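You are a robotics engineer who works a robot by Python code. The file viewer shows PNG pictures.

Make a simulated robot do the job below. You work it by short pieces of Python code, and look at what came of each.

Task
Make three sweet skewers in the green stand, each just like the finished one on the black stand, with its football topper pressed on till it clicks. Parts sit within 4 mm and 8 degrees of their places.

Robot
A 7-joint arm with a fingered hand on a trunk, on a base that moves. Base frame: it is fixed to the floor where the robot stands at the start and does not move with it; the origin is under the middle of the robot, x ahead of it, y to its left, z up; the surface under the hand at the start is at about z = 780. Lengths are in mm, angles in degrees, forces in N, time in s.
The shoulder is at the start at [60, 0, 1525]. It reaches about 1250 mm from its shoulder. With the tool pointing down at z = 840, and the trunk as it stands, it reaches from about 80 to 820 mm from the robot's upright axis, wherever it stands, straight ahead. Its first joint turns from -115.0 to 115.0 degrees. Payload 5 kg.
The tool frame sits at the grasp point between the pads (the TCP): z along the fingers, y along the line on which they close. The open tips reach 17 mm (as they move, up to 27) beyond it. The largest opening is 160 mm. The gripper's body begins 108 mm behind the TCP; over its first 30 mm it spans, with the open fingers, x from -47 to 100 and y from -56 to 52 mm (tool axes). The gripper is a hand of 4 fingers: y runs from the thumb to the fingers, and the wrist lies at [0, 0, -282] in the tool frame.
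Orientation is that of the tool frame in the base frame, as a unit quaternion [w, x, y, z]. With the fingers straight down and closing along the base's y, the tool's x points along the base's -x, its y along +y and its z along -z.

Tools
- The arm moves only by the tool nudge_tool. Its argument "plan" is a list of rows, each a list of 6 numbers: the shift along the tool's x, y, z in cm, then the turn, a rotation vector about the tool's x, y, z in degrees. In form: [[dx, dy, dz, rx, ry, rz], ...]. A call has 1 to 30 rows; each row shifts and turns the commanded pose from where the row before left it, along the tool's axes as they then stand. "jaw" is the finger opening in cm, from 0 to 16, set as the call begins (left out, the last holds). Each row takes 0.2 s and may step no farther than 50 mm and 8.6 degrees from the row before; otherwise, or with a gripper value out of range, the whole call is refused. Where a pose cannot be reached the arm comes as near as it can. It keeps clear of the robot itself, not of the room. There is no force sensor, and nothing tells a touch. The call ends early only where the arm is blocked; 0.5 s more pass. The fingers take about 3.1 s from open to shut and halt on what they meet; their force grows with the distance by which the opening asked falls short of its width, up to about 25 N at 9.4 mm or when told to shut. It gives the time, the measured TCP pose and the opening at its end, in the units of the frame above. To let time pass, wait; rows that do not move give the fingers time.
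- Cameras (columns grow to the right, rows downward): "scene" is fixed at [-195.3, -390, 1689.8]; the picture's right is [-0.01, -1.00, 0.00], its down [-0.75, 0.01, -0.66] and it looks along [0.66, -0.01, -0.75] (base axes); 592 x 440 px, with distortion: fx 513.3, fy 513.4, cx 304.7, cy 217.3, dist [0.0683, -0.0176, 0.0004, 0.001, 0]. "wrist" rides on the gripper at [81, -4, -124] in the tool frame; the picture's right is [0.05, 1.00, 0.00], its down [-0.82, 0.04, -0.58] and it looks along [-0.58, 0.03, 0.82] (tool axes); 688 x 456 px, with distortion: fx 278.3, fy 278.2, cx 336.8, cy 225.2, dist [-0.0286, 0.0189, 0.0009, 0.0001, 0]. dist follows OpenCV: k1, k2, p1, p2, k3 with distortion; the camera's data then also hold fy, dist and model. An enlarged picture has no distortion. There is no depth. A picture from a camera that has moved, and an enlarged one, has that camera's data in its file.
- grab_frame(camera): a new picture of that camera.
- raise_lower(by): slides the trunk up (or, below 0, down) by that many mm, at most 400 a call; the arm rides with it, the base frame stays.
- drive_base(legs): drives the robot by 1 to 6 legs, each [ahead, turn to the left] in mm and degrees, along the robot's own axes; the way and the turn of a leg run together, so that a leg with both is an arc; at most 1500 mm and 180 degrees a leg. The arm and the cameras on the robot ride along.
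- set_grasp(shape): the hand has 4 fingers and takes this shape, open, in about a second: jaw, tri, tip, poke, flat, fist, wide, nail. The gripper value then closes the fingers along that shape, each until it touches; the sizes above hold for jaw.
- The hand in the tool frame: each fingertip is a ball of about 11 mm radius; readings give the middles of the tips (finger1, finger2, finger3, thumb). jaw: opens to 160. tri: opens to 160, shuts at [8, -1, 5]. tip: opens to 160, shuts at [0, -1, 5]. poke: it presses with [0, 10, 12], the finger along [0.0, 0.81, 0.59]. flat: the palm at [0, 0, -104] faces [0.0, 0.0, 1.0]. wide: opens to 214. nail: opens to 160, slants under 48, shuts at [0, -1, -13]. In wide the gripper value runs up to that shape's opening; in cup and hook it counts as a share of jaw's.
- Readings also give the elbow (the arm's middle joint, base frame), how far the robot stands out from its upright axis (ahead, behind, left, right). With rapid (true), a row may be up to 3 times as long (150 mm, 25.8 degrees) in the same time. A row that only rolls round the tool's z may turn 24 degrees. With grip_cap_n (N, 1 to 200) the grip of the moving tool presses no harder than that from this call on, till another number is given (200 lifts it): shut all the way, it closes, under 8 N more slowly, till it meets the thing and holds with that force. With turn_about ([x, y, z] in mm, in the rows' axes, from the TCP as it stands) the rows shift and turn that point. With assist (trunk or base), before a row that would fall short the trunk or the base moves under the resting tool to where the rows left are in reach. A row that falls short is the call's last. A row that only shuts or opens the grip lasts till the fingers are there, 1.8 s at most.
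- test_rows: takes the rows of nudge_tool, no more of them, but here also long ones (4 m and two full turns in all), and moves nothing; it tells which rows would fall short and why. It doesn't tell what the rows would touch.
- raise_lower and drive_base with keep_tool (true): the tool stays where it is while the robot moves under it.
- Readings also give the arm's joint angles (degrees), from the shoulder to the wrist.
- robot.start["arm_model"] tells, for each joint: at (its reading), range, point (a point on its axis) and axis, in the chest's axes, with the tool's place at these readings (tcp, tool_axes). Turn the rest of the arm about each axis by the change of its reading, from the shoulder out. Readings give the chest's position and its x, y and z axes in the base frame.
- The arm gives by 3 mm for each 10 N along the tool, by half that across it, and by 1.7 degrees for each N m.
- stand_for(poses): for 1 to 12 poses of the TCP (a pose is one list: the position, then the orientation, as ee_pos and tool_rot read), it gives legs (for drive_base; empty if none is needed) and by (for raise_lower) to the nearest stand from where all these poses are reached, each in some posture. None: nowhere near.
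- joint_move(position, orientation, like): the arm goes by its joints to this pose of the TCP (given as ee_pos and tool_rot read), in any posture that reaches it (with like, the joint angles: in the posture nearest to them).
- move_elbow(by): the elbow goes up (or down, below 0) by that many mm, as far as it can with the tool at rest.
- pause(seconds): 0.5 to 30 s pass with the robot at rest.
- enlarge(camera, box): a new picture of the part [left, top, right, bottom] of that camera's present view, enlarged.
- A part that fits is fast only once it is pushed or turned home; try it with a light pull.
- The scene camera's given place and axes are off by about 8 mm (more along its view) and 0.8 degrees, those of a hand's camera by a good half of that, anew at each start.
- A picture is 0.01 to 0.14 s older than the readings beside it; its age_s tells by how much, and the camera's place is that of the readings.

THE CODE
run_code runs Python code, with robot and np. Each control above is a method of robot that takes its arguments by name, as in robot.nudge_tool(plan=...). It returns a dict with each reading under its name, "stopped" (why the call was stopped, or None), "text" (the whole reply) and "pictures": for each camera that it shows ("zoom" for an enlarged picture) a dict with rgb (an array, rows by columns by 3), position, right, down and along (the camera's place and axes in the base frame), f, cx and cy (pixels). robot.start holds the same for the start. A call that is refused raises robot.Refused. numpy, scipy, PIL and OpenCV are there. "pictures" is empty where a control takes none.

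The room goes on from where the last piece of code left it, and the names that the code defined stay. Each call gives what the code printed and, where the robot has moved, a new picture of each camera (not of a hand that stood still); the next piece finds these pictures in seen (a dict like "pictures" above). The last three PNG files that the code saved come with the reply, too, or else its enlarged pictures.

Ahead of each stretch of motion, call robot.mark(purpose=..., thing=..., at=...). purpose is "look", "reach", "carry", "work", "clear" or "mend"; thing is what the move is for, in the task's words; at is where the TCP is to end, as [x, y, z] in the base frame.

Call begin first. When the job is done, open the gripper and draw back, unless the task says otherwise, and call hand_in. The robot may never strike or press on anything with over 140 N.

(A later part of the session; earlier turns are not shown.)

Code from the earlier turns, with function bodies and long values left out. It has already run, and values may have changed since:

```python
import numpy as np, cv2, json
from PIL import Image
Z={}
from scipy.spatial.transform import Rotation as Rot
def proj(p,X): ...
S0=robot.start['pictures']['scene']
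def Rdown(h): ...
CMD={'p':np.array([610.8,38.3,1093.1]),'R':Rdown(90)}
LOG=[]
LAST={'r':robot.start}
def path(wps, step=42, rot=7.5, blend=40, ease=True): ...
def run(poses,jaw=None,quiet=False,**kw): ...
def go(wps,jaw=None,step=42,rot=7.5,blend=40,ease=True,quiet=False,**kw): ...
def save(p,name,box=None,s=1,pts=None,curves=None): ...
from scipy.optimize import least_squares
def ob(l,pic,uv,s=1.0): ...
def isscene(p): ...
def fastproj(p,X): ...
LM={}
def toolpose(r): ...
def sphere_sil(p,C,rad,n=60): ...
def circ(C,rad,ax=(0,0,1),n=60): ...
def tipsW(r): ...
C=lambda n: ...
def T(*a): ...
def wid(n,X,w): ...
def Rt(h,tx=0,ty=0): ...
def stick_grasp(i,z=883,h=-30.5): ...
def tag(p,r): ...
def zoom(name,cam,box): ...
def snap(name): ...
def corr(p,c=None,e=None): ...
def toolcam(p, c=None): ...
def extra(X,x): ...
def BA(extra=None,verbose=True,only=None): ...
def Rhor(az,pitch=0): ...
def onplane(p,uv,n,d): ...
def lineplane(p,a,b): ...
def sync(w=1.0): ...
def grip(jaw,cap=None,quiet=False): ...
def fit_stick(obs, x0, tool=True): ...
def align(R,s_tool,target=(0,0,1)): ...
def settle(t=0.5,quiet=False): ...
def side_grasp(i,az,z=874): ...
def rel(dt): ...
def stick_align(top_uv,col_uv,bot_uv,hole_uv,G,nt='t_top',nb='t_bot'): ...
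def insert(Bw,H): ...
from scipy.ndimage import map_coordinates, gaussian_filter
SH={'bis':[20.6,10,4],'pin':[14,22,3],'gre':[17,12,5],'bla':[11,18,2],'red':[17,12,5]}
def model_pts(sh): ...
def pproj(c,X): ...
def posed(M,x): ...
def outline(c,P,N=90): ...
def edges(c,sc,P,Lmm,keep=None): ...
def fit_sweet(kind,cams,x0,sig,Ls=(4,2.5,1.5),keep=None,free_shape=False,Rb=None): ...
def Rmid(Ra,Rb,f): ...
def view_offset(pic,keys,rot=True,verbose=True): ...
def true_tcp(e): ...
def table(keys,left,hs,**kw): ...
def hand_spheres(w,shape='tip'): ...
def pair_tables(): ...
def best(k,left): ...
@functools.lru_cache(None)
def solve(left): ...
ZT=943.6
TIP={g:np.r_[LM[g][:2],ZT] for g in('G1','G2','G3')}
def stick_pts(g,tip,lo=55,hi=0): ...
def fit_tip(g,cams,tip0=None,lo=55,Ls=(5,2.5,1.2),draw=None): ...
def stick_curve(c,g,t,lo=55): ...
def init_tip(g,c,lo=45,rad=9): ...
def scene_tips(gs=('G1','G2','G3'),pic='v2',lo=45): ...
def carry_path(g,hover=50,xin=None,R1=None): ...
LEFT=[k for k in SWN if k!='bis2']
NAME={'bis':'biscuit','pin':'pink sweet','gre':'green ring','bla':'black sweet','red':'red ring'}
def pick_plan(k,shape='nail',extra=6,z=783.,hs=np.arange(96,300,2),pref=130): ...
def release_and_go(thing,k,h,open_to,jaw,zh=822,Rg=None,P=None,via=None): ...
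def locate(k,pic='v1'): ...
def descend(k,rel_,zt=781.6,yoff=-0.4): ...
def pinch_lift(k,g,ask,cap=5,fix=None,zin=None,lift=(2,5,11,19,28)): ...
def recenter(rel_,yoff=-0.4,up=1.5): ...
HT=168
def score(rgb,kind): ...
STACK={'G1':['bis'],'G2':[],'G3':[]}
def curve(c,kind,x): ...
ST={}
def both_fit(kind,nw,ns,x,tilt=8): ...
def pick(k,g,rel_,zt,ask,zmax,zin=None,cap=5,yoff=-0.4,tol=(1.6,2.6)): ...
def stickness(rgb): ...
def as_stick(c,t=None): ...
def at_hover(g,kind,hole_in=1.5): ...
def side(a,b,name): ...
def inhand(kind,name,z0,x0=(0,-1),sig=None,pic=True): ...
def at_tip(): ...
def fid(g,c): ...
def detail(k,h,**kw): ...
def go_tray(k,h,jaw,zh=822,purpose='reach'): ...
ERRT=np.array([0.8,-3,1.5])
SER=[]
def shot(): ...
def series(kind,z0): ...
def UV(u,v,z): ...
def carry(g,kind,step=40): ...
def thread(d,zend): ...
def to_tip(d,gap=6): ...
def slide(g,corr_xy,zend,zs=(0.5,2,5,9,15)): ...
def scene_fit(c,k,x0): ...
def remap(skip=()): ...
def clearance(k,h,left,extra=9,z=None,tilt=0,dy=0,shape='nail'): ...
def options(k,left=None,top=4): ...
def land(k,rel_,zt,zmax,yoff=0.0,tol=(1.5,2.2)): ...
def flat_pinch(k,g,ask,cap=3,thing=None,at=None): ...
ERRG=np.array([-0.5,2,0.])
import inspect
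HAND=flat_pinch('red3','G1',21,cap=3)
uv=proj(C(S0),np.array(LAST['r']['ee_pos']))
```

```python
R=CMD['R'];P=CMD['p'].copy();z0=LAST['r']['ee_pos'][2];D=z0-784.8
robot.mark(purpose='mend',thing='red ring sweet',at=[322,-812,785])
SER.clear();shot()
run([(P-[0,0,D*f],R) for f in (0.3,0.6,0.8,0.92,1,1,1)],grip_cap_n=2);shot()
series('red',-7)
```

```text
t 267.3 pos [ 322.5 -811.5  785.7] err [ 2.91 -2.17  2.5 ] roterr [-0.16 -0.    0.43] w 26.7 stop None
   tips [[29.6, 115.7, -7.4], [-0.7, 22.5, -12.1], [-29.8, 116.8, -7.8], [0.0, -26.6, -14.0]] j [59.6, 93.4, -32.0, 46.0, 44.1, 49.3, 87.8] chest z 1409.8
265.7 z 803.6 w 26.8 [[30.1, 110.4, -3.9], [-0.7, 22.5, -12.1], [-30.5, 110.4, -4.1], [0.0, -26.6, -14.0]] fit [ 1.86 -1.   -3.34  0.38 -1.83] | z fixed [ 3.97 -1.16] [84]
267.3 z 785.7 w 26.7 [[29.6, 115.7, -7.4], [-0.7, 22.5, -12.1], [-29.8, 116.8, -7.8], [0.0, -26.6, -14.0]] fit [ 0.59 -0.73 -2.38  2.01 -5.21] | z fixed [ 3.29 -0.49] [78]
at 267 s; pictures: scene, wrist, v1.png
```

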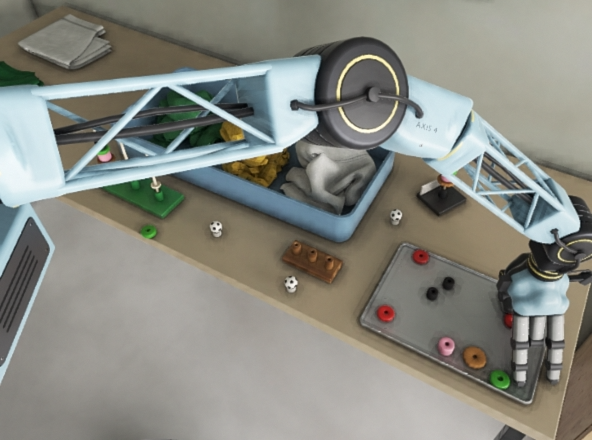

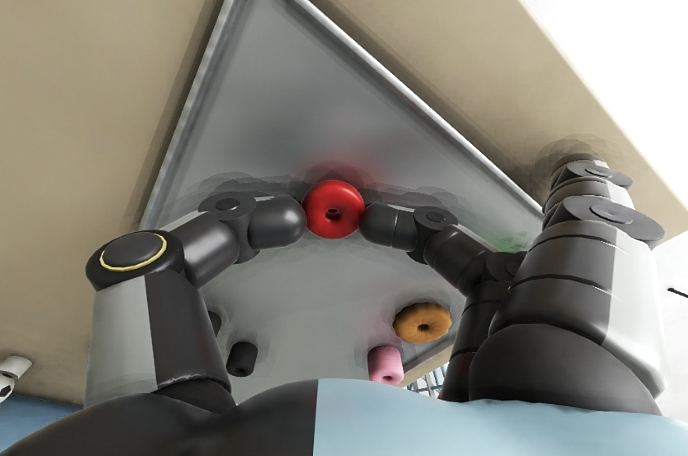

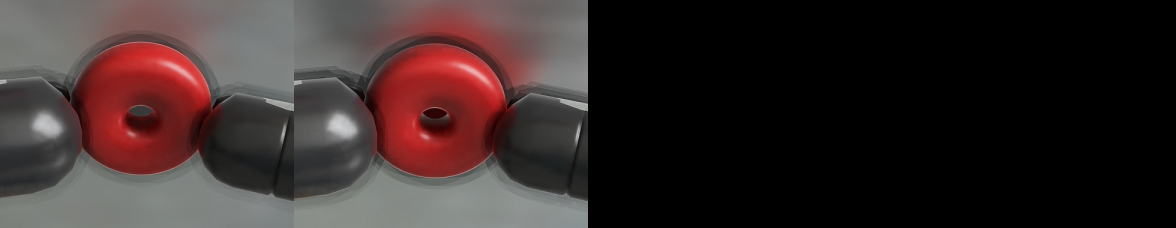

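```python
R=CMD['R'];P=CMD['p'].copy()
robot.mark(purpose='carry',thing='red ring sweet',at=[*LM['G1'][:2].tolist(),908])
SER.clear();shot()
run([(P+[0,0,z],R) for z in (1,3,6,11,17,22)],grip_cap_n=3);shot()
series('red',-7)
HAND=fit_sweet('red',[toolcam(SER[-1][1])],[0,-1,-4,0,0],(4,4,1,4,4),Ls=(5,2.5,1.5))[0];print(HAND)
```

```text
t 269.0 pos [ 322.7 -809.2  806.2] err [3.11 0.13 1.  ] roterr [ 0.01 -0.32  0.59] w 25.2 stop None
   tips [[30.0, 110.7, -3.7], [-0.3, 22.3, -12.3], [-29.9, 113.2, -5.7], [-0.4, -26.1, -14.2]] j [58.6, 91.2, -33.1, 49.2, 46.1, 49.5, 85.8] chest z 1409.7
267.3 z 785.7 w 26.7 [[29.6, 115.7, -7.4], [-0.7, 22.5, -12.1], [-29.8, 116.8, -7.8], [0.0, -26.6, -14.0]] fit [ 0.9  -0.84 -2.9   1.52 -4.42] | z fixed [ 3.31 -1.03] [78]
269.0 z 806.2 w 25.2 [[30.0, 110.7, -3.7], [-0.3, 22.3, -12.3], [-29.9, 113.2, -5.7], [-0.4, -26.1, -14.2]] fit [ 2.4  -1.09 -3.4   4.52 -0.49] | z fixed [ 4.45 -1.3 ] [81]
[ 2.62 -1.14 -3.78  4.63  0.18]
at 269 s; pictures: scene, wrist, v1.png
```

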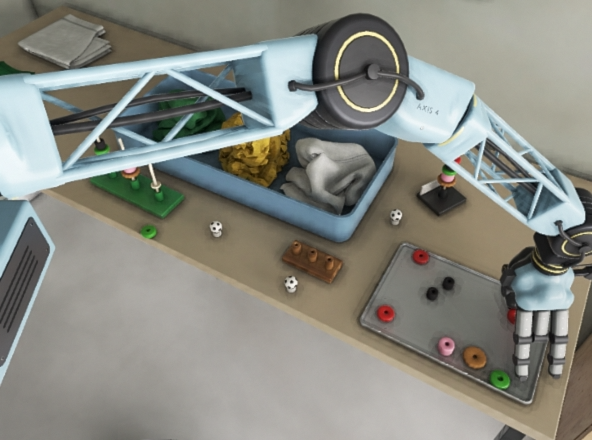

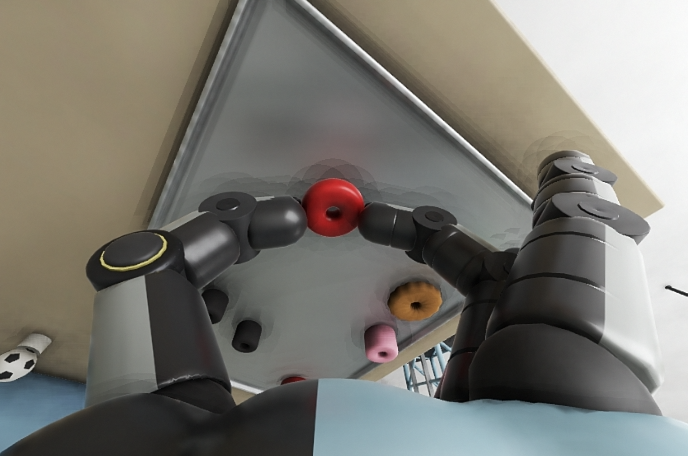

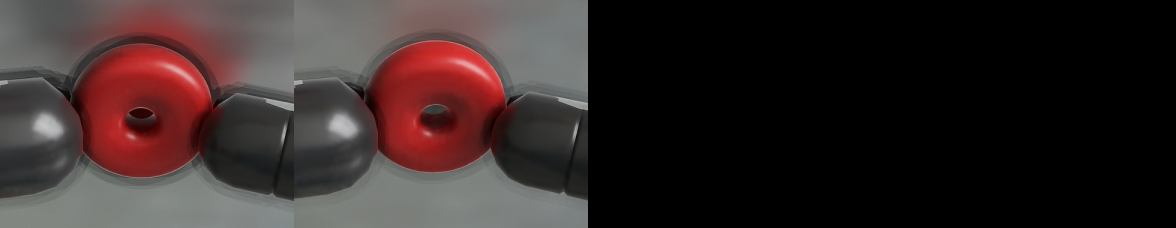

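```python
LEFT.remove('red3')
d=carry('G1','red',step=36);print(d,ST['agree'])
```

```text
t 275.9 pos [735.3  73.3 987.9] err [-5.46  3.95 -0.7 ] roterr [0.   0.   0.23] w 25.0 stop None
   tips [[30.0, 110.7, -3.7], [-0.3, 22.3, -12.3], [-29.9, 113.2, -5.7], [-0.4, -26.1, -14.2]] j [-30.7, 61.4, -34.0, 98.3, 53.0, 37.9, 158.2] chest z 1409.3
tip by scene [741.32  67.55] [136] 0.04
tip by wrist [741.13  68.13] minus scene [-0.19  0.58] [117] 0.12
in hand [ 2.9  -1.48 -3.49  4.06  0.63] [84] 0.06
hole [736.48  69.89 986.64] fid bla [741.27  67.16 894.2   -0.     0.  ] 32 0.05
[  4.62  -1.89 -43.04] 0.6108974737788367
at 276 s; pictures: scene, wrist, v3.png
```

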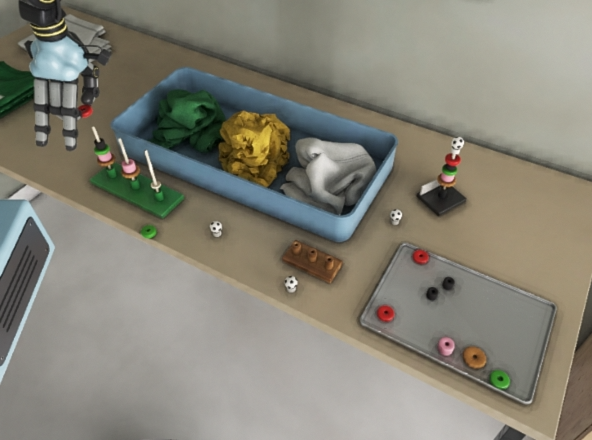

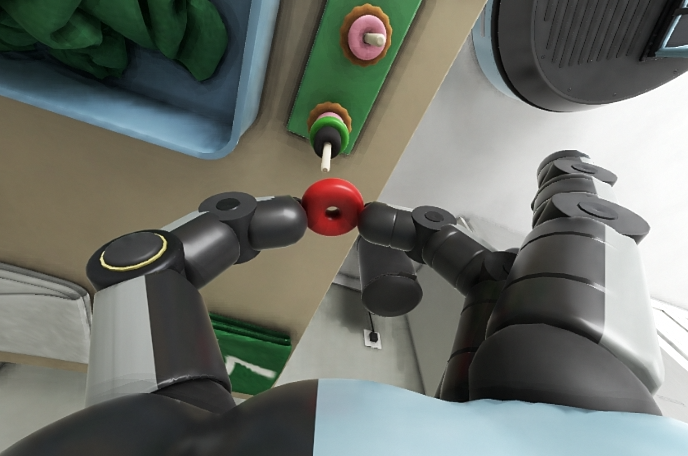

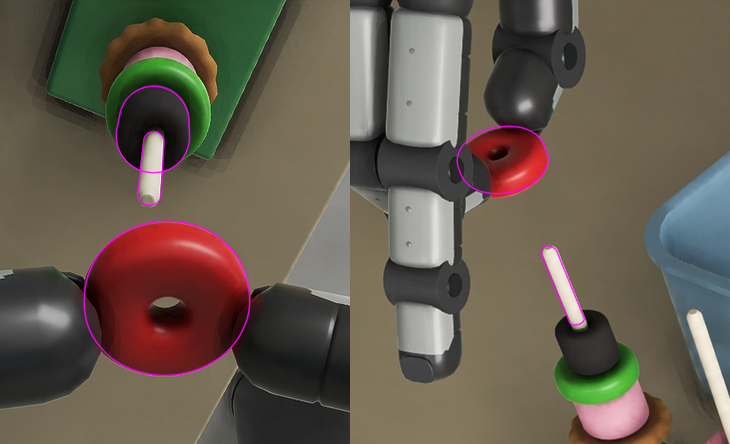

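```python
def refit(z0,tsig=3):
    kind=ST['kind'];x=inhand(kind,'hw',z0,x0=HAND[:2],sig=(4,4,0.005,tsig,tsig),pic=None)
    ax=Rot.from_rotvec(np.radians([x[3],x[4],0])).as_matrix()[:,2];hole=x[:3]+ax*(SH[kind][1]/2-1.5);cw=C('hw');Xw=cw['tp']+cw['tR']@hole
    ST.update(hole=hole,x=x,Xw=Xw);return TIP[ST['g']]-Xw
d=refit(-2.3);print(d)
r=thread(d,909.5)
```

```text
in hand [ 2.25 -1.45 -2.3   3.67 -1.31] [86] 0.08
[  4.52  -2.7  -41.85]
t 277.4 pos [738.4  69.4 952.3] err [-3.87  0.87 -0.13] roterr [0.   0.   0.23] w 25.0 stop None
   tips [[30.0, 110.7, -3.7], [-0.3, 22.3, -12.3], [-29.9, 113.2, -5.7], [-0.4, -26.1, -14.2]] j [-29.0, 64.4, -32.1, 96.5, 54.5, 36.1, 157.0] chest z 1409.3
by readings [ 1.38  1.16 -6.11] by sight [ 1.34  0.18 -6.11] 33 0.09
left over [ 1.35  0.48 -6.11]
t 279.5 pos [739.3  72.2 912.4] err [-3.98  4.41  2.77] roterr [0.   0.   0.23] w 25.0 stop None
   tips [[30.0, 110.7, -3.7], [-0.3, 22.3, -12.3], [-29.9, 113.2, -5.7], [-0.4, -26.1, -14.2]] j [-28.1, 68.4, -30.7, 94.3, 57.1, 34.5, 155.6] chest z 1409.5
at 279 s; pictures: scene, wrist, v2.png, v1.png
```

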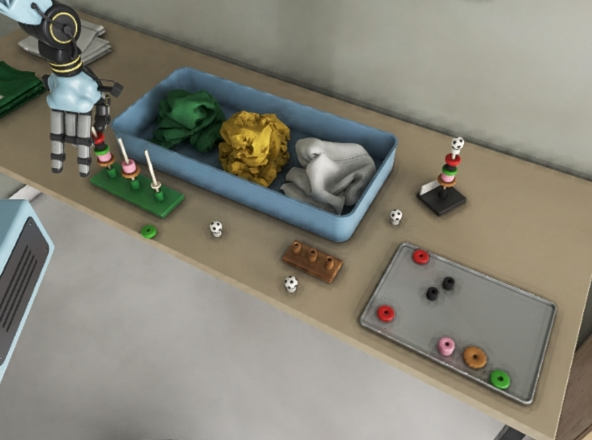

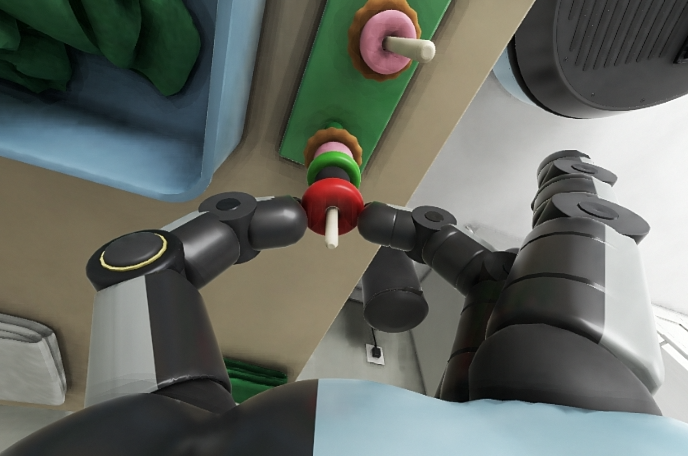

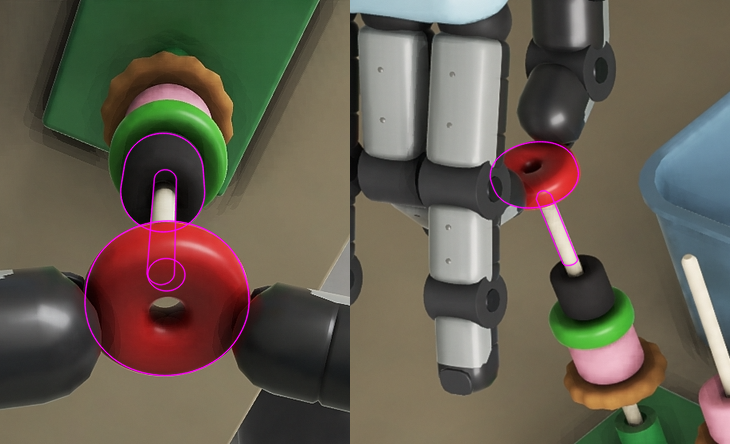

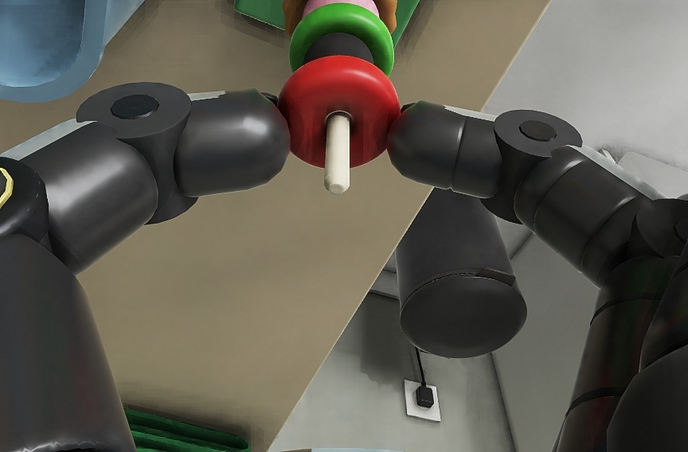

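```python
STACK['G1'].append('red')
print({k:np.round(v,1) for k,v in LM.items()},ERRT,ERRG,NAME)
```

```text
{'B1': array([ 560.7, -207.8,  804.8]), 'B2': array([ 408.8, -376.4,  804.8]), 'B3': array([ 592.2, -618.1,  804.8]), 'C1': array([ 496.5, -387.3,  841.1]), 'C2': array([ 476.1, -422.2,  841.1]), 'C3': array([ 456. , -456.7,  841.1]), 'G1': array([739.8,  63.2, 819.4]), 'G2': array([700.3,  -0.4, 819.4]), 'G3': array([660.8, -64. , 819.4]), 'T1': array([ 496.2, -388.1,  943.8]), 'T2': array([ 476.2, -422.3,  943.9]), 'T3': array([ 456.2, -456.9,  943.8]), 'bis1': array([ 367.3, -731.9,  792.3]), 'bis2': array([ 325.3, -625. ,  792.3]), 'black2': array([ 384.9, -662.7,  803.3]), 'black3': array([ 317.3, -686.4,  803.7]), 'green2': array([ 394.4, -591.8,  794. ]), 'pink1': array([ 365.2, -840.7,  806.1]), 'pink2': array([ 270.8, -793.7,  806.1]), 'pink3': array([ 268.6, -665. ,  806.1]), 'red2': array([ 342.9, -563. ,  794. ]), 'red3': array([ 322.4, -808.7,  794. ]), 'bis3': array([ 248.5, -716.6,  792.1]), 'black1': array([ 409.7, -698.6,  805.2]), 'green1': array([ 426.6, -640.4,  793.9]), 'green3': array([ 213.3, -768.4,  793.8]), 'red1': array([ 482.5, -656.9,  793.7]), 'Lb': array([ 621.2, -102.1,  794.8]), 'Lc': array([ 609.7, -147.4,  791.7]), 'Lt': array([ 584.3, -247.2,  784.2]), 'MB': array([ 663. , -738.6,  957.3]), 'MS': array([ 663.5, -738.8,  819.4])} [ 0.8 -3.   1.5] [-0.5  2.   0. ] {'bis': 'biscuit', 'pin': 'pink sweet', 'gre': 'green ring', 'bla': 'black sweet', 'red': 'red ring'}
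at 279 s; pictures: none, as the robot has not moved
```

```python
ims=[]
for k in ['B1','B2','B3']:
    uv=proj(C(S0),LM[k]-[0,0,8]);zoom('t'+k,'scene',[uv[0]-22,uv[1]-18,uv[0]+22,uv[1]+18]);ims.append(cv2.resize(Z['t'+k]['rgb'].astype(np.uint8),(480,390)))
zoom('tM','scene',[435,133,479,169]);ims.append(cv2.resize(Z['tM']['rgb'].astype(np.uint8),(480,390)))
Image.fromarray(np.vstack([np.hstack(ims[:2]),np.hstack(ims[2:])])).save('v1.png')
zoom('hold','scene',[265,225,365,305]);save(Z['hold'],'v2',s=1.4)
```

```text
at 279 s; pictures: v1.png, v2.png
```

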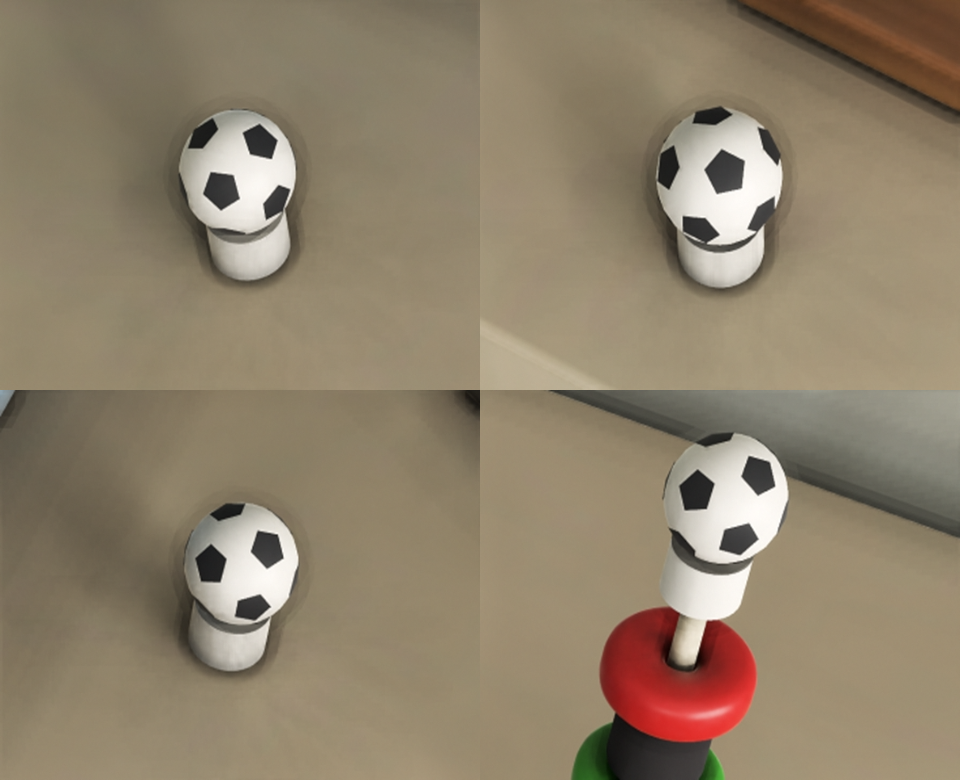

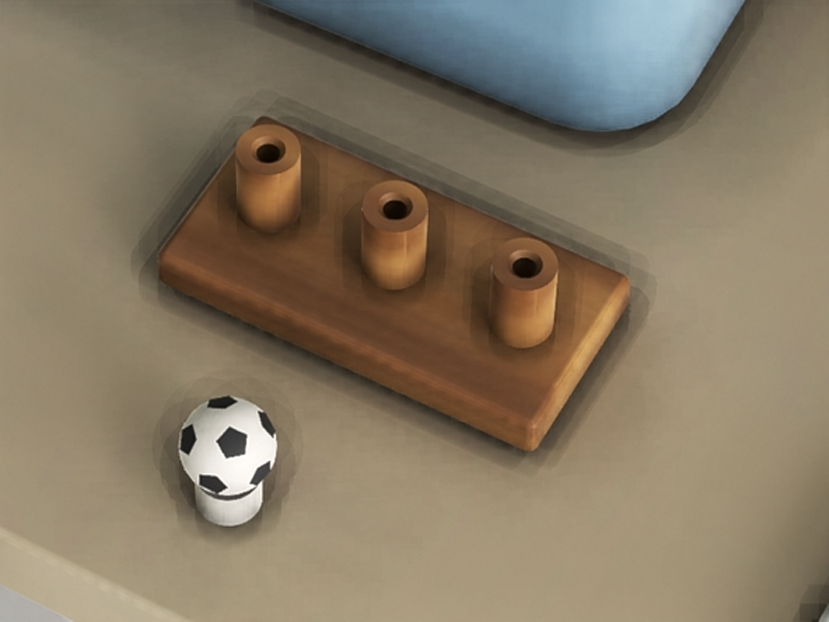

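```python
def post_clear(P,h,w,posts=('C1','C2','C3')):
    S,n=hand_spheres(w,'nail');W=P+S[:,:3]@Rdown(h).T;c=99
    for k in posts:
        dr=np.linalg.norm(W[:,:2]-LM[k][:2],axis=1)-9;dz=W[:,2]-821
        c=min(c,(np.hypot(np.maximum(dr,0),np.maximum(dz,0))-S[:,3]).min())
    return c
for h in (168,185,200,215): print(h,post_clear(np.r_[LM['B2'][:2],799],h,38))
NAME['top']='football topper'
r=release_and_go('red ring','top',200,38,38,P=np.r_[LM['B2'][:2],839])
zoom('loc','wrist',[255,105,415,255]);save(Z['loc'],'v1')
uv=proj(C(S0),np.r_[LM['G1'][:2],890]);zoom('st','scene',[uv[0]-50,uv[1]-45,uv[0]+70,uv[1]+55]);save(Z['st'],'v2')
```

```text
168 4.074392697485639
185 7.489490409658792
200 20.474364291831375
215 36.26821569492891
t 285.0 pos [ 406.6 -372.9  834.3] err [-1.44  0.51 -3.2 ] roterr [-0.16 -0.03  0.52] w 38.0 stop None
   tips [[29.8, 124.6, -13.8], [0.4, 29.3, -11.3], [-30.2, 124.8, -15.3], [-0.1, -32.4, -14.0]] j [48.5, 65.5, 1.5, 115.4, 54.0, -1.7, 57.6] chest z 1409.7
at 285 s; pictures: scene, wrist, v1.png, v2.png
```

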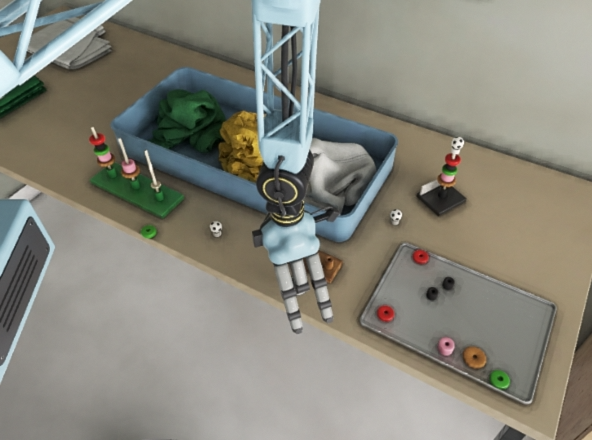

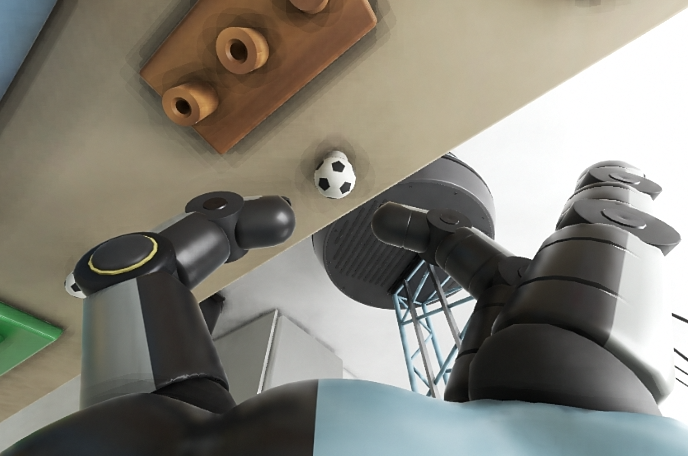

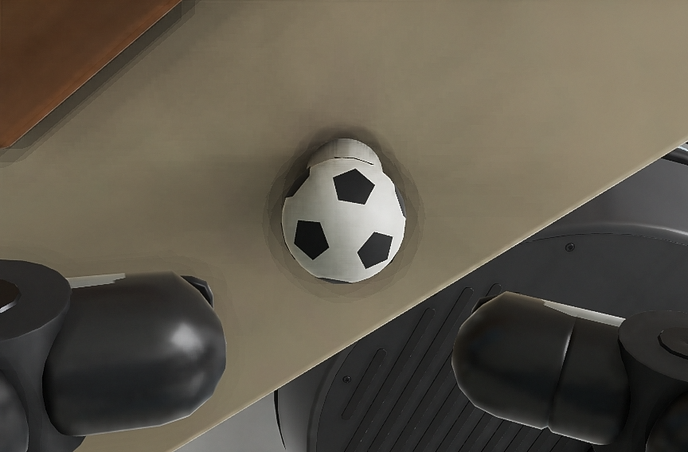

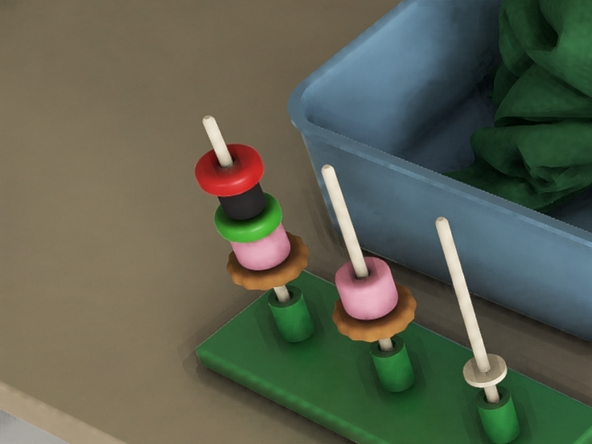

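```python
TS=dict(R=13.0,r=9.0,L=24.6)
def top_score(rgb):
    f=gaussian_filter(rgb.astype(float),(1.0,1.0,0));ch=(f.max(2)-f.min(2))/(f.sum(2)+12)
    return 1-ch/0.075
def top_parts(c,x,ts=None):
    ts=ts or TS;up=Rot.from_rotvec(np.radians([x[3],x[4],0])).as_matrix()[:,2]*(-1 if c.get('tool') else 1)
    v=x[:3]-c['position'];D=np.linalg.norm(v);v/=D;R=ts['R']
    A=circ(x[:3]-v*R*R/D,R*np.sqrt(1-R*R/D/D),v,72)
    B=np.concatenate([circ(x[:3]-up*ts['L'],ts['r']-0.4,up,72),circ(x[:3]-up*(ts['L']-0.5),ts['r'],up,72),circ(x[:3]-up*12,ts['r'],up,72)])
    return A,B,up
def inside(c,P,q,m=0):
    h=cv2.convexHull(pproj(c,P).astype(np.float32));return np.array([cv2.pointPolygonTest(h,(float(a),float(b)),True)>-m for a,b in q])
def fit_top(cams,x0,sig,Ls=(4,2.5,1.5),free=False,scf=top_score):
    x0=np.array(x0,float);x=x0.copy();sig=np.array(sig,float);scs=[scf(c['rgb']) for c in cams];ts=dict(TS)
    for L in Ls:
        E=[]
        for c,s in zip(cams,scs):
            A,B,up=top_parts(c,x,ts);k=c['f']/((x[:3]-c['position'])@c['along'])
            ea,_=edges(c,s,A,L,keep=lambda a,b:not inside(c,B,[a],1.2*k)[0]);eb,_=edges(c,s,B,L,keep=lambda a,b:not inside(c,A,[a],1.0*k)[0]);E.append((ea,eb,k))
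        def res(y):
            t=dict(R=y[5],r=y[6],L=y[7]) if free else ts;r=[]
            for c,(ea,eb,k) in zip(cams,E):
                A,B,up=top_parts(c,y[:5].copy(),t)
                for P,e in((A,ea),(B,eb)):
                    if e: q=np.array([a for a,b in e]);n=np.array([b for a,b in e]);r.append(((pproj(c,P)@n.T).max(0)-(q*n).sum(1))/k/0.3)
            r.append((y[:5]-x0)/sig)
            if free: r.append((y[5:]-[TS['R'],TS['r'],TS['L']])/1.0)
            return np.concatenate(r)
        s=least_squares(res,np.r_[x,ts['R'],ts['r'],ts['L']] if free else x,loss='cauchy',x_scale=1.0);x=s.x[:5]
        if free: ts=dict(R=s.x[5],r=s.x[6],L=s.x[7])
    return x,ts,[(len(a),len(b)) for a,b,k in E],float(np.median(np.abs(s.fun))*.3)
def top_curves(c,x,ts=None):
    A,B,up=top_parts(c,np.array(x,float),ts);out=[]
    for P in(A,B): q=outline(c,P)[0];out.append(np.r_[q,q[:1]])
    return out
cw=C('loc');cs=C('tB2')
x,ts,ne,md=fit_top([cw],[*LM['B2'],0,0],[6,6,.01,.01,.01],Ls=(6,3,1.5),free=True);print(x,ts,ne,md)
a=save(cw,None,curves=top_curves(cw,x,ts))
x2,ts2,ne,md=fit_top([cs],[*LM['B2'],0,0],[6,6,.01,.01,.01],Ls=(4,3,1.5),free=True);print(x2,ts2,ne,md)
b=save(cs,None,curves=top_curves(cs,x2,ts2))
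side(a[:,170:520],b[:,100:480],'v1')
print(fit_top([cs,cw],[*LM['B2'],0,0],[6,6,3,.01,.01],Ls=(6,3,1.5),free=True))
print(fit_top([C('tM')],[*LM['MB'],0,0],[6,6,.01,.3,.3],Ls=(4,3,1.5),free=True))
Image.fromarray((np.clip(top_score(cw['rgb']),0,1)*255).astype(np.uint8)).save('v2.png')
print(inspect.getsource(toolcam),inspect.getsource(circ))
```

```text
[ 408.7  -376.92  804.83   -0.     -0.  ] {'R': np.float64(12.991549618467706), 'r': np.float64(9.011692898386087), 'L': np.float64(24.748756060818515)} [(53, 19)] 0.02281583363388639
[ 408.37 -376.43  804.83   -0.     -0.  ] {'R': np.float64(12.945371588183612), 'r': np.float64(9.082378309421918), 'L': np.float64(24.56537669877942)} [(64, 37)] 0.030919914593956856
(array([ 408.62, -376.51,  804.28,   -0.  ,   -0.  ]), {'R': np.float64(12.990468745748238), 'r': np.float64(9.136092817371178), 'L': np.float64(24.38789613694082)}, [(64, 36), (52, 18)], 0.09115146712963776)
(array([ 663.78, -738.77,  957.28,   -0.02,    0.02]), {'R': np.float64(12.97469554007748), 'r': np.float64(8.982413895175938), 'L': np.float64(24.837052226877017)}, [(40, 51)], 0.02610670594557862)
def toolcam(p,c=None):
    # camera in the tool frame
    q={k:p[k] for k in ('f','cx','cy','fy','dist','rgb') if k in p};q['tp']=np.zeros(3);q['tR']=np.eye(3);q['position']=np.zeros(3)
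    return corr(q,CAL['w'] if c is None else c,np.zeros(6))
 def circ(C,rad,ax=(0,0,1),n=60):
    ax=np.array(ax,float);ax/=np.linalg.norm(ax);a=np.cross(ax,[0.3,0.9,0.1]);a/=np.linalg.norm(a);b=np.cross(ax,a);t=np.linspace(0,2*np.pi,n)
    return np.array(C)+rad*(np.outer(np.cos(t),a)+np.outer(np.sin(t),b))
at 285 s; pictures: v1.png, v2.png
```

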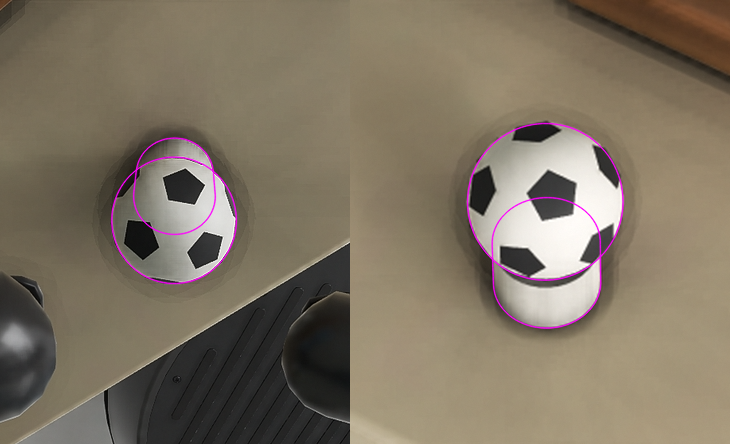

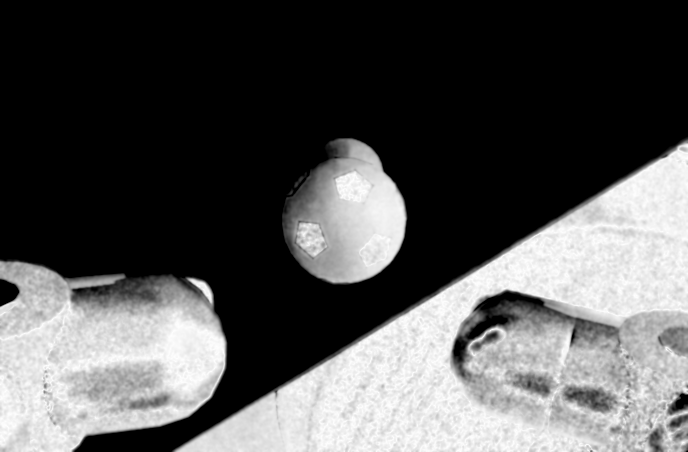

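```python
TS.update(L=24.8)
def locate_top(k,pic='v2',z=804.8):
    zz=zoom('loc','wrist',[255,125,415,295]);c=C(zz)
    x,ts,ne,md=fit_top([c],[*LM[k][:2],z,0,0],[6,6,.01,.01,.01],Ls=(6,3,1.5))
    rel_=c['tR'].T@(x[:3]-c['tp']);print(k,'seen at',x[:2],'vs map',x[:2]-LM[k][:2],'in tool',rel_,ne,round(md,2))
    if pic: save(c,pic,curves=top_curves(c,x))
    return rel_,sum(ne[0]),md
rel_=cw['tR'].T@(x[:3]-cw['tp']);print(rel_)
R=CMD['R'];p0=CMD['p'].copy();d=R@np.array([rel_[0],rel_[1]+1.0,0]);d[2]=780.3-LAST['r']['ee_pos'][2]
robot.mark(purpose='reach',thing='football topper',at=[*LM['B2'][:2].tolist(),780])
r=run([(p0+d*[min(1,f*3),min(1,f*3),f],R) for f in (0.12,0.34,0.58,0.78,0.93,1,1,1)])
rel_,ne,md=locate_top('B2')
```

```text
[ 4.64 -0.32 29.61]
t 286.7 pos [ 407.6 -379.4  782.7] err [-1.38 -1.39 -0.8 ] roterr [-0.16 -0.03  0.36] w 38.0 stop None
   tips [[29.8, 124.6, -13.8], [0.4, 29.3, -11.3], [-30.2, 124.8, -15.3], [-0.1, -32.4, -14.0]] j [50.4, 71.7, 3.2, 110.5, 53.0, -3.8, 57.1] chest z 1409.7
B2 seen at [ 408.32 -377.24] vs map [-0.52 -0.83] in tool [ -1.71  -1.25 -22.26] [(58, 24)] 0.05
at 287 s; pictures: scene, wrist, v2.png
```

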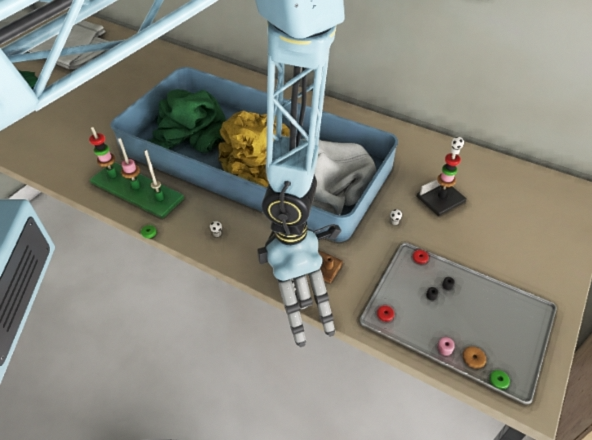

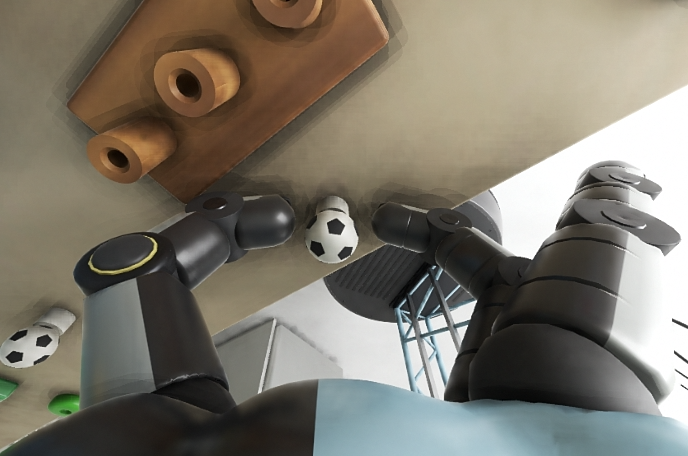

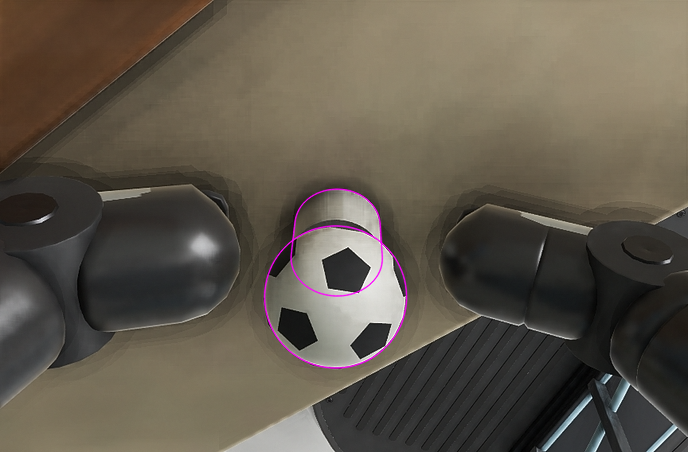

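```python
def top_in_tool(name,x0,sig=(4,4,4,.3,.3),scf=top_score,Ls=(4,2.5,1.5),pic=None):
    tc=toolcam(Z[name]);tc['tool']=True
    x,ts,ne,md=fit_top([tc],x0,sig,Ls=Ls,scf=scf);print('topper in tool',x,ne,round(md,2))
    if pic: save(tc,pic,curves=top_curves(tc,x))
    return x
x=top_in_tool('loc',[*rel_,0,0])
R=CMD['R'];P=CMD['p']+R@np.array([0.5*(x[0]+rel_[0]),0.5*(x[1]+rel_[1])+1.0,0])-[0,0,3.4]
r=run([(P,R)]*3)
rel_,ne,md=locate_top('B2');x=top_in_tool('loc',[*rel_,0,0])
```

```text
topper in tool [ -1.87  -1.24 -22.1   -0.05   0.17] [(56, 25)] 0.04
t 287.4 pos [ 407.9 -377.6  780. ] err [-0.7  -1.36 -0.1 ] roterr [-0.16 -0.03  0.36] w 38.0 stop None
   tips [[29.8, 124.6, -13.8], [0.4, 29.3, -11.3], [-30.2, 124.8, -15.3], [-0.1, -32.4, -14.0]] j [50.8, 72.0, 3.6, 110.4, 52.8, -4.3, 57.0] chest z 1409.7
B2 seen at [ 409.23 -376.7 ] vs map [ 0.39 -0.28] in tool [ -0.23  -1.61 -24.84] [(58, 24)] 0.05
topper in tool [ -0.15  -1.62 -24.97  -0.01   0.12] [(58, 25)] 0.03
at 287 s; pictures: scene, wrist, v2.png
```

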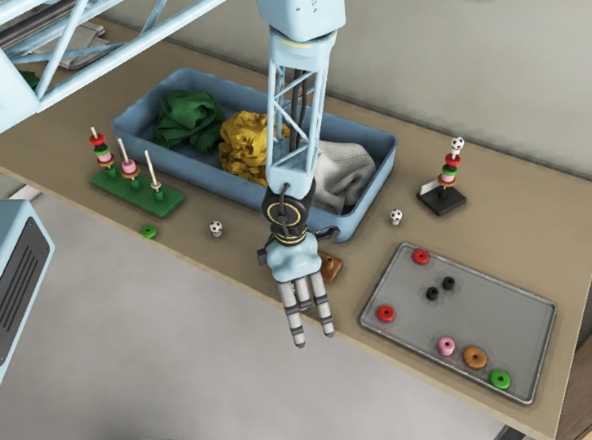

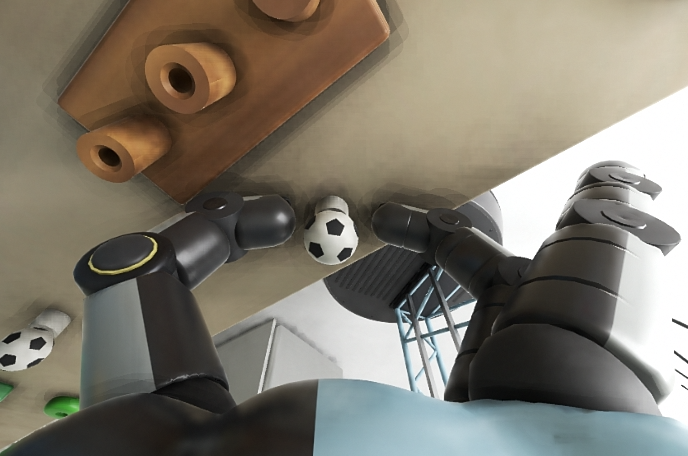

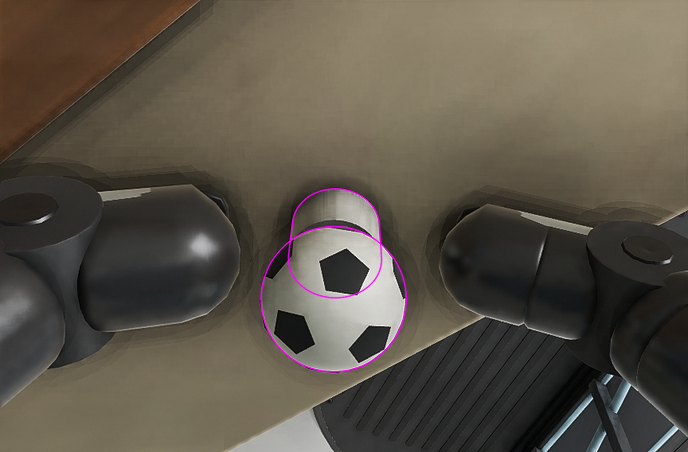

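```python
R=CMD['R'];P=CMD['p']+R@np.array([0,-0.4,0])-[0,0,1.7]
r=run([(P,R)]*2)
rel_,ne,md=locate_top('B2',pic=None);x=top_in_tool('loc',[*rel_,0,0])
if abs(x[0])<1.6 and abs(x[1]+1)<1.8:
    grip(8,5);zoom('c1','wrist',[275,150,395,290]);x=top_in_tool('c1',[x[0],-1,x[2],0,0],sig=(4,4,4,6,6),pic='v1')
```

```text
t 287.9 pos [ 408.1 -376.2  779.6] err [-0.88 -0.09  1.2 ] roterr [-0.16 -0.03  0.36] w 38.2 stop None
   tips [[29.8, 124.6, -13.8], [0.4, 29.3, -11.3], [-30.2, 124.8, -15.3], [-0.1, -32.4, -14.0]] j [50.6, 72.1, 3.5, 110.4, 52.9, -4.3, 57.1] chest z 1409.8
B2 seen at [ 408.64 -376.  ] vs map [-0.2   0.41] in tool [ -0.17  -0.43 -25.35] [(57, 24)] 0.07
topper in tool [  0.16  -0.47 -25.81   0.01   0.11] [(57, 24)] 0.03
t 289.0 pos [ 408.1 -376.1  779.2] err [-0.88  0.01  0.8 ] roterr [-0.16 -0.03  0.36] w 16.2 stop None
   tips [[29.5, 121.3, -10.9], [0.2, 16.1, -13.2], [-30.9, 121.1, -12.1], [-0.2, -23.4, -13.9]] j [50.7, 72.2, 3.6, 110.3, 52.9, -4.4, 57.1] chest z 1409.7
topper in tool [  0.93  -2.03 -27.55   1.92  -1.24] [(52, 24)] 0.04
at 289 s; pictures: scene, wrist, v1.png
```

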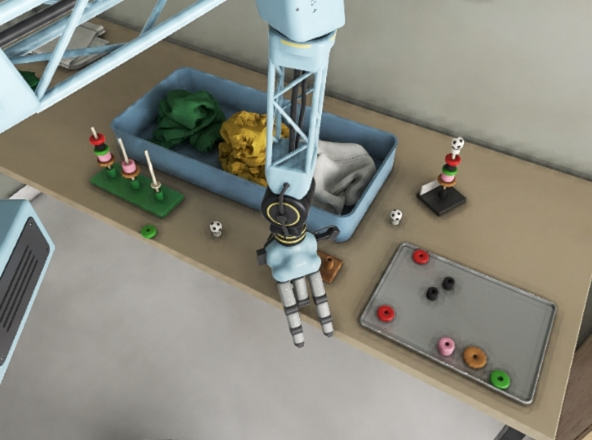

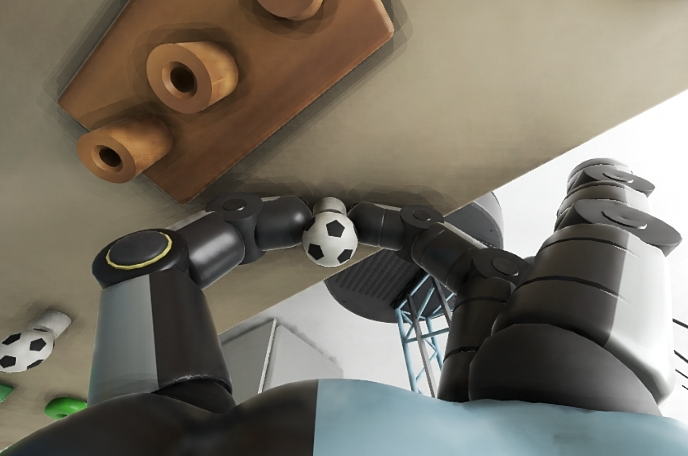

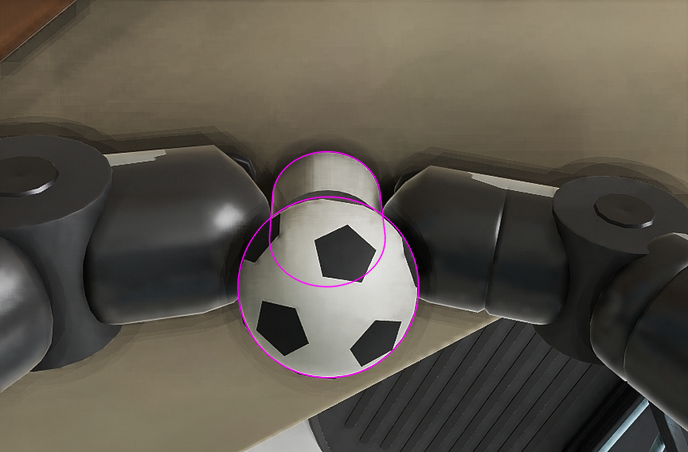

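```python
R=CMD['R'];P=CMD['p'].copy()
robot.mark(purpose='carry',thing='football topper',at=[*LM['G1'][:2].tolist(),945])
run([(P+[0,0,z],R) for z in (2,5,11,19,29,38,43)])
zoom('c1','wrist',[275,150,395,290]);x=top_in_tool('c1',[x[0],x[1],-26.5,0,0],sig=(4,4,2,6,6),pic='v1');HAND=x
```

```text
t 290.8 pos [ 409.4 -379.2  821.8] err [ 0.42 -3.09  0.4 ] roterr [-0.23 -0.12  0.36] w 12.9 stop None
   tips [[30.0, 99.5, 2.5], [-0.3, 13.7, -12.7], [-29.5, 100.6, 2.0], [0.0, -21.9, -13.0]] j [48.5, 67.0, 1.3, 113.7, 54.0, -1.5, 57.5] chest z 1409.7
topper in tool [  0.62  -1.94 -26.65   3.97  -1.96] [(7, 24)] 0.02
at 291 s; pictures: scene, wrist, v1.png
```

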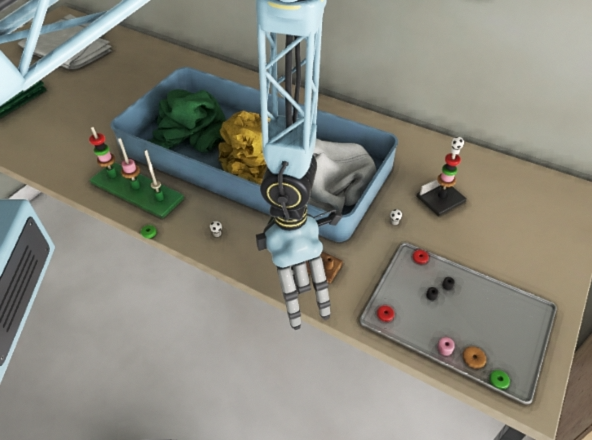

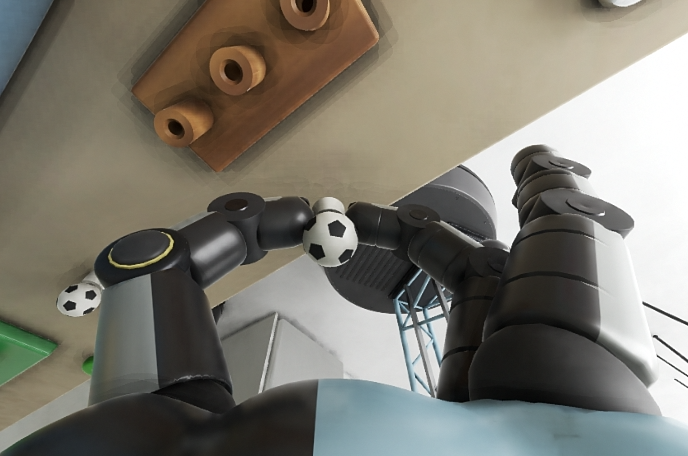

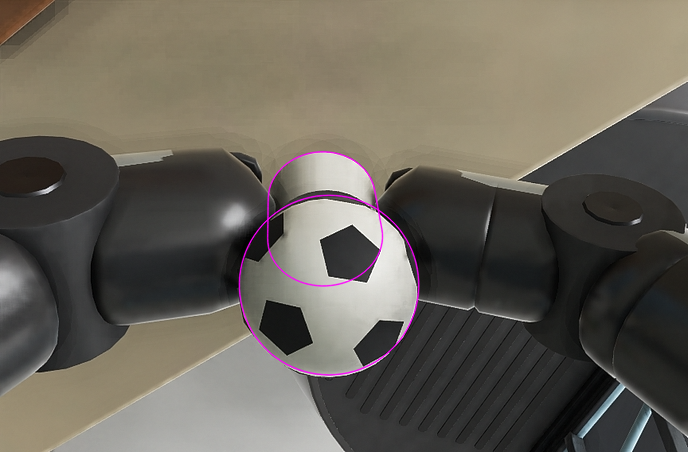

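```python
def bright_score(rgb):
    return (gaussian_filter(rgb.astype(float).mean(2),1.0)-60)/110
src=inspect.getsource(fit_top).replace("scs=[scf(c['rgb']) for c in cams]","scs=[c.get('scf',scf)(c['rgb']) for c in cams]");exec(src)
def top_hand(name,x0,sig=(4,4,1.0,5,5),pic=None):
    tc=toolcam(Z[name]);tc['tool']=True;t2=dict(tc);t2['scf']=bright_score
    x,ts,ne,md=fit_top([tc,t2],x0,sig,Ls=(2.5,1.5,1.0));up=top_parts(tc,x)[2];m=x[:3]-up*TS['L'];print('topper in tool',x,'mouth',m,ne,round(md,2))
    if pic: save(tc,pic,curves=top_curves(tc,x))
    return x,m
HAND,MOUTH=top_hand('c1',[*HAND[:2],-26.6,2,0])
def Rtop(x,h=None): return Rdown(HT if h is None else h)@Rot.from_rotvec(np.radians([x[3],x[4],0])).as_matrix().T
def carry_top(g,first=None):
    p0=CMD['p'].copy();R0=CMD['R'];R1=Rtop(HAND)
    H=TIP[g]+[0,0,33]-R1@MOUTH-ERRG-[-3,1.5,0]
    wps=([] if first is None else first)+[(UV(585,60,900),Rmid(R0,R1,.6)),(UV(597,195,990),R1),(H,R1)]
    ps=path(wps,step=40,rot=7,blend=60);r=run(ps+[ps[-1]]*2)
carry_top('G1')
def hover_top(g):
    global HAND,MOUTH
    zoom('hw','wrist',[255,110,415,280]);uv=proj(C(S0),np.r_[LM[g][:2],ZT+15]);zoom('hs','scene',[uv[0]-45,uv[1]-40,uv[0]+45,uv[1]+40]);cw,cs=C('hw'),C('hs')
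    lo=24
    ts,ne,md=fit_tip(g,[as_stick(cs)],init_tip(g,as_stick(cs),lo,rad=8),lo=lo,Ls=(2,1.2));print('tip by scene',ts[:2],ne,round(md,2))
    t0=ts+[0.3,0.2,0]
    t,ne,md=fit_tip(g,[as_stick(cw,t0)],t0,lo=lo,Ls=(3,2,1.2));print('tip by wrist',t[:2],'minus scene',t[:2]-ts[:2],ne,round(md,2))
    agree=np.linalg.norm(t-ts);ex=cw['tR'][:,0];t=t+ex*((t0-t)@ex)*0.5;t[2]=ZT;TIP[g]=t
    HAND,MOUTH=top_hand('hw',HAND);Xw=cw['tp']+cw['tR']@MOUTH
    fk,fx,fn,fm=fid(g,cw);print('mouth',Xw,'fid',fk,fx,fn,round(fm,2))
    ST.update(g=g,kind='top',hole=MOUTH,x=HAND,fx=fx,Xw=Xw,fn=fn,agree=agree)
    tc=toolcam(Z['hw']);tc['tool']=True;up=cw['tR']@top_parts(tc,HAND)[2];print('up',up)
    xw=np.r_[cw['tp']+cw['tR']@HAND[:3],-np.degrees(up[1]),np.degrees(up[0])]
    a=save(cw,None,curves=top_curves(tc,HAND)+[stick_curve(cw,g,t,lo),curve(cw,fk,fx)]);b=save(cs,None,curves=top_curves(cs,xw)+[stick_curve(cs,g,t,lo)])
    side(a[:,170:520],b[:,100:480],'v3');return t-Xw
d=hover_top('G1');print(d)
```

```text
topper in tool [ -0.55  -1.98 -25.95   3.97   0.21] mouth [-0.46 -3.7  -1.21] [(4, 24), (39, 23)] 0.04
t 294.9 pos [734.1  68.5 975.4] err [-6.72  3.67 -0.25] roterr [-0.13 -0.03  0.56] w 12.8 stop None
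   tips [[30.0, 99.5, 2.5], [-0.3, 13.7, -12.7], [-29.5, 100.6, 2.0], [0.0, -21.9, -13.0]] j [-29.8, 64.0, -34.9, 95.0, 52.0, 43.1, 159.0] chest z 1409.7
tip by scene [739.33  68.79] [125] 0.05
tip by wrist [738.82  68.93] minus scene [-0.52  0.14] [106] 0.37
topper in tool [ -0.73  -2.09 -25.62   3.98   0.94] mouth [-0.32 -3.81 -0.88] [(22, 35), (32, 28)] 0.04
mouth [738.11  67.89 975.98] fid red [739.78  67.7  909.2    0.09  -0.01] 84 0.27
up [0.   0.02 1.  ]
[  0.73   1.15 -32.38]
at 295 s; pictures: scene, wrist, v3.png
```

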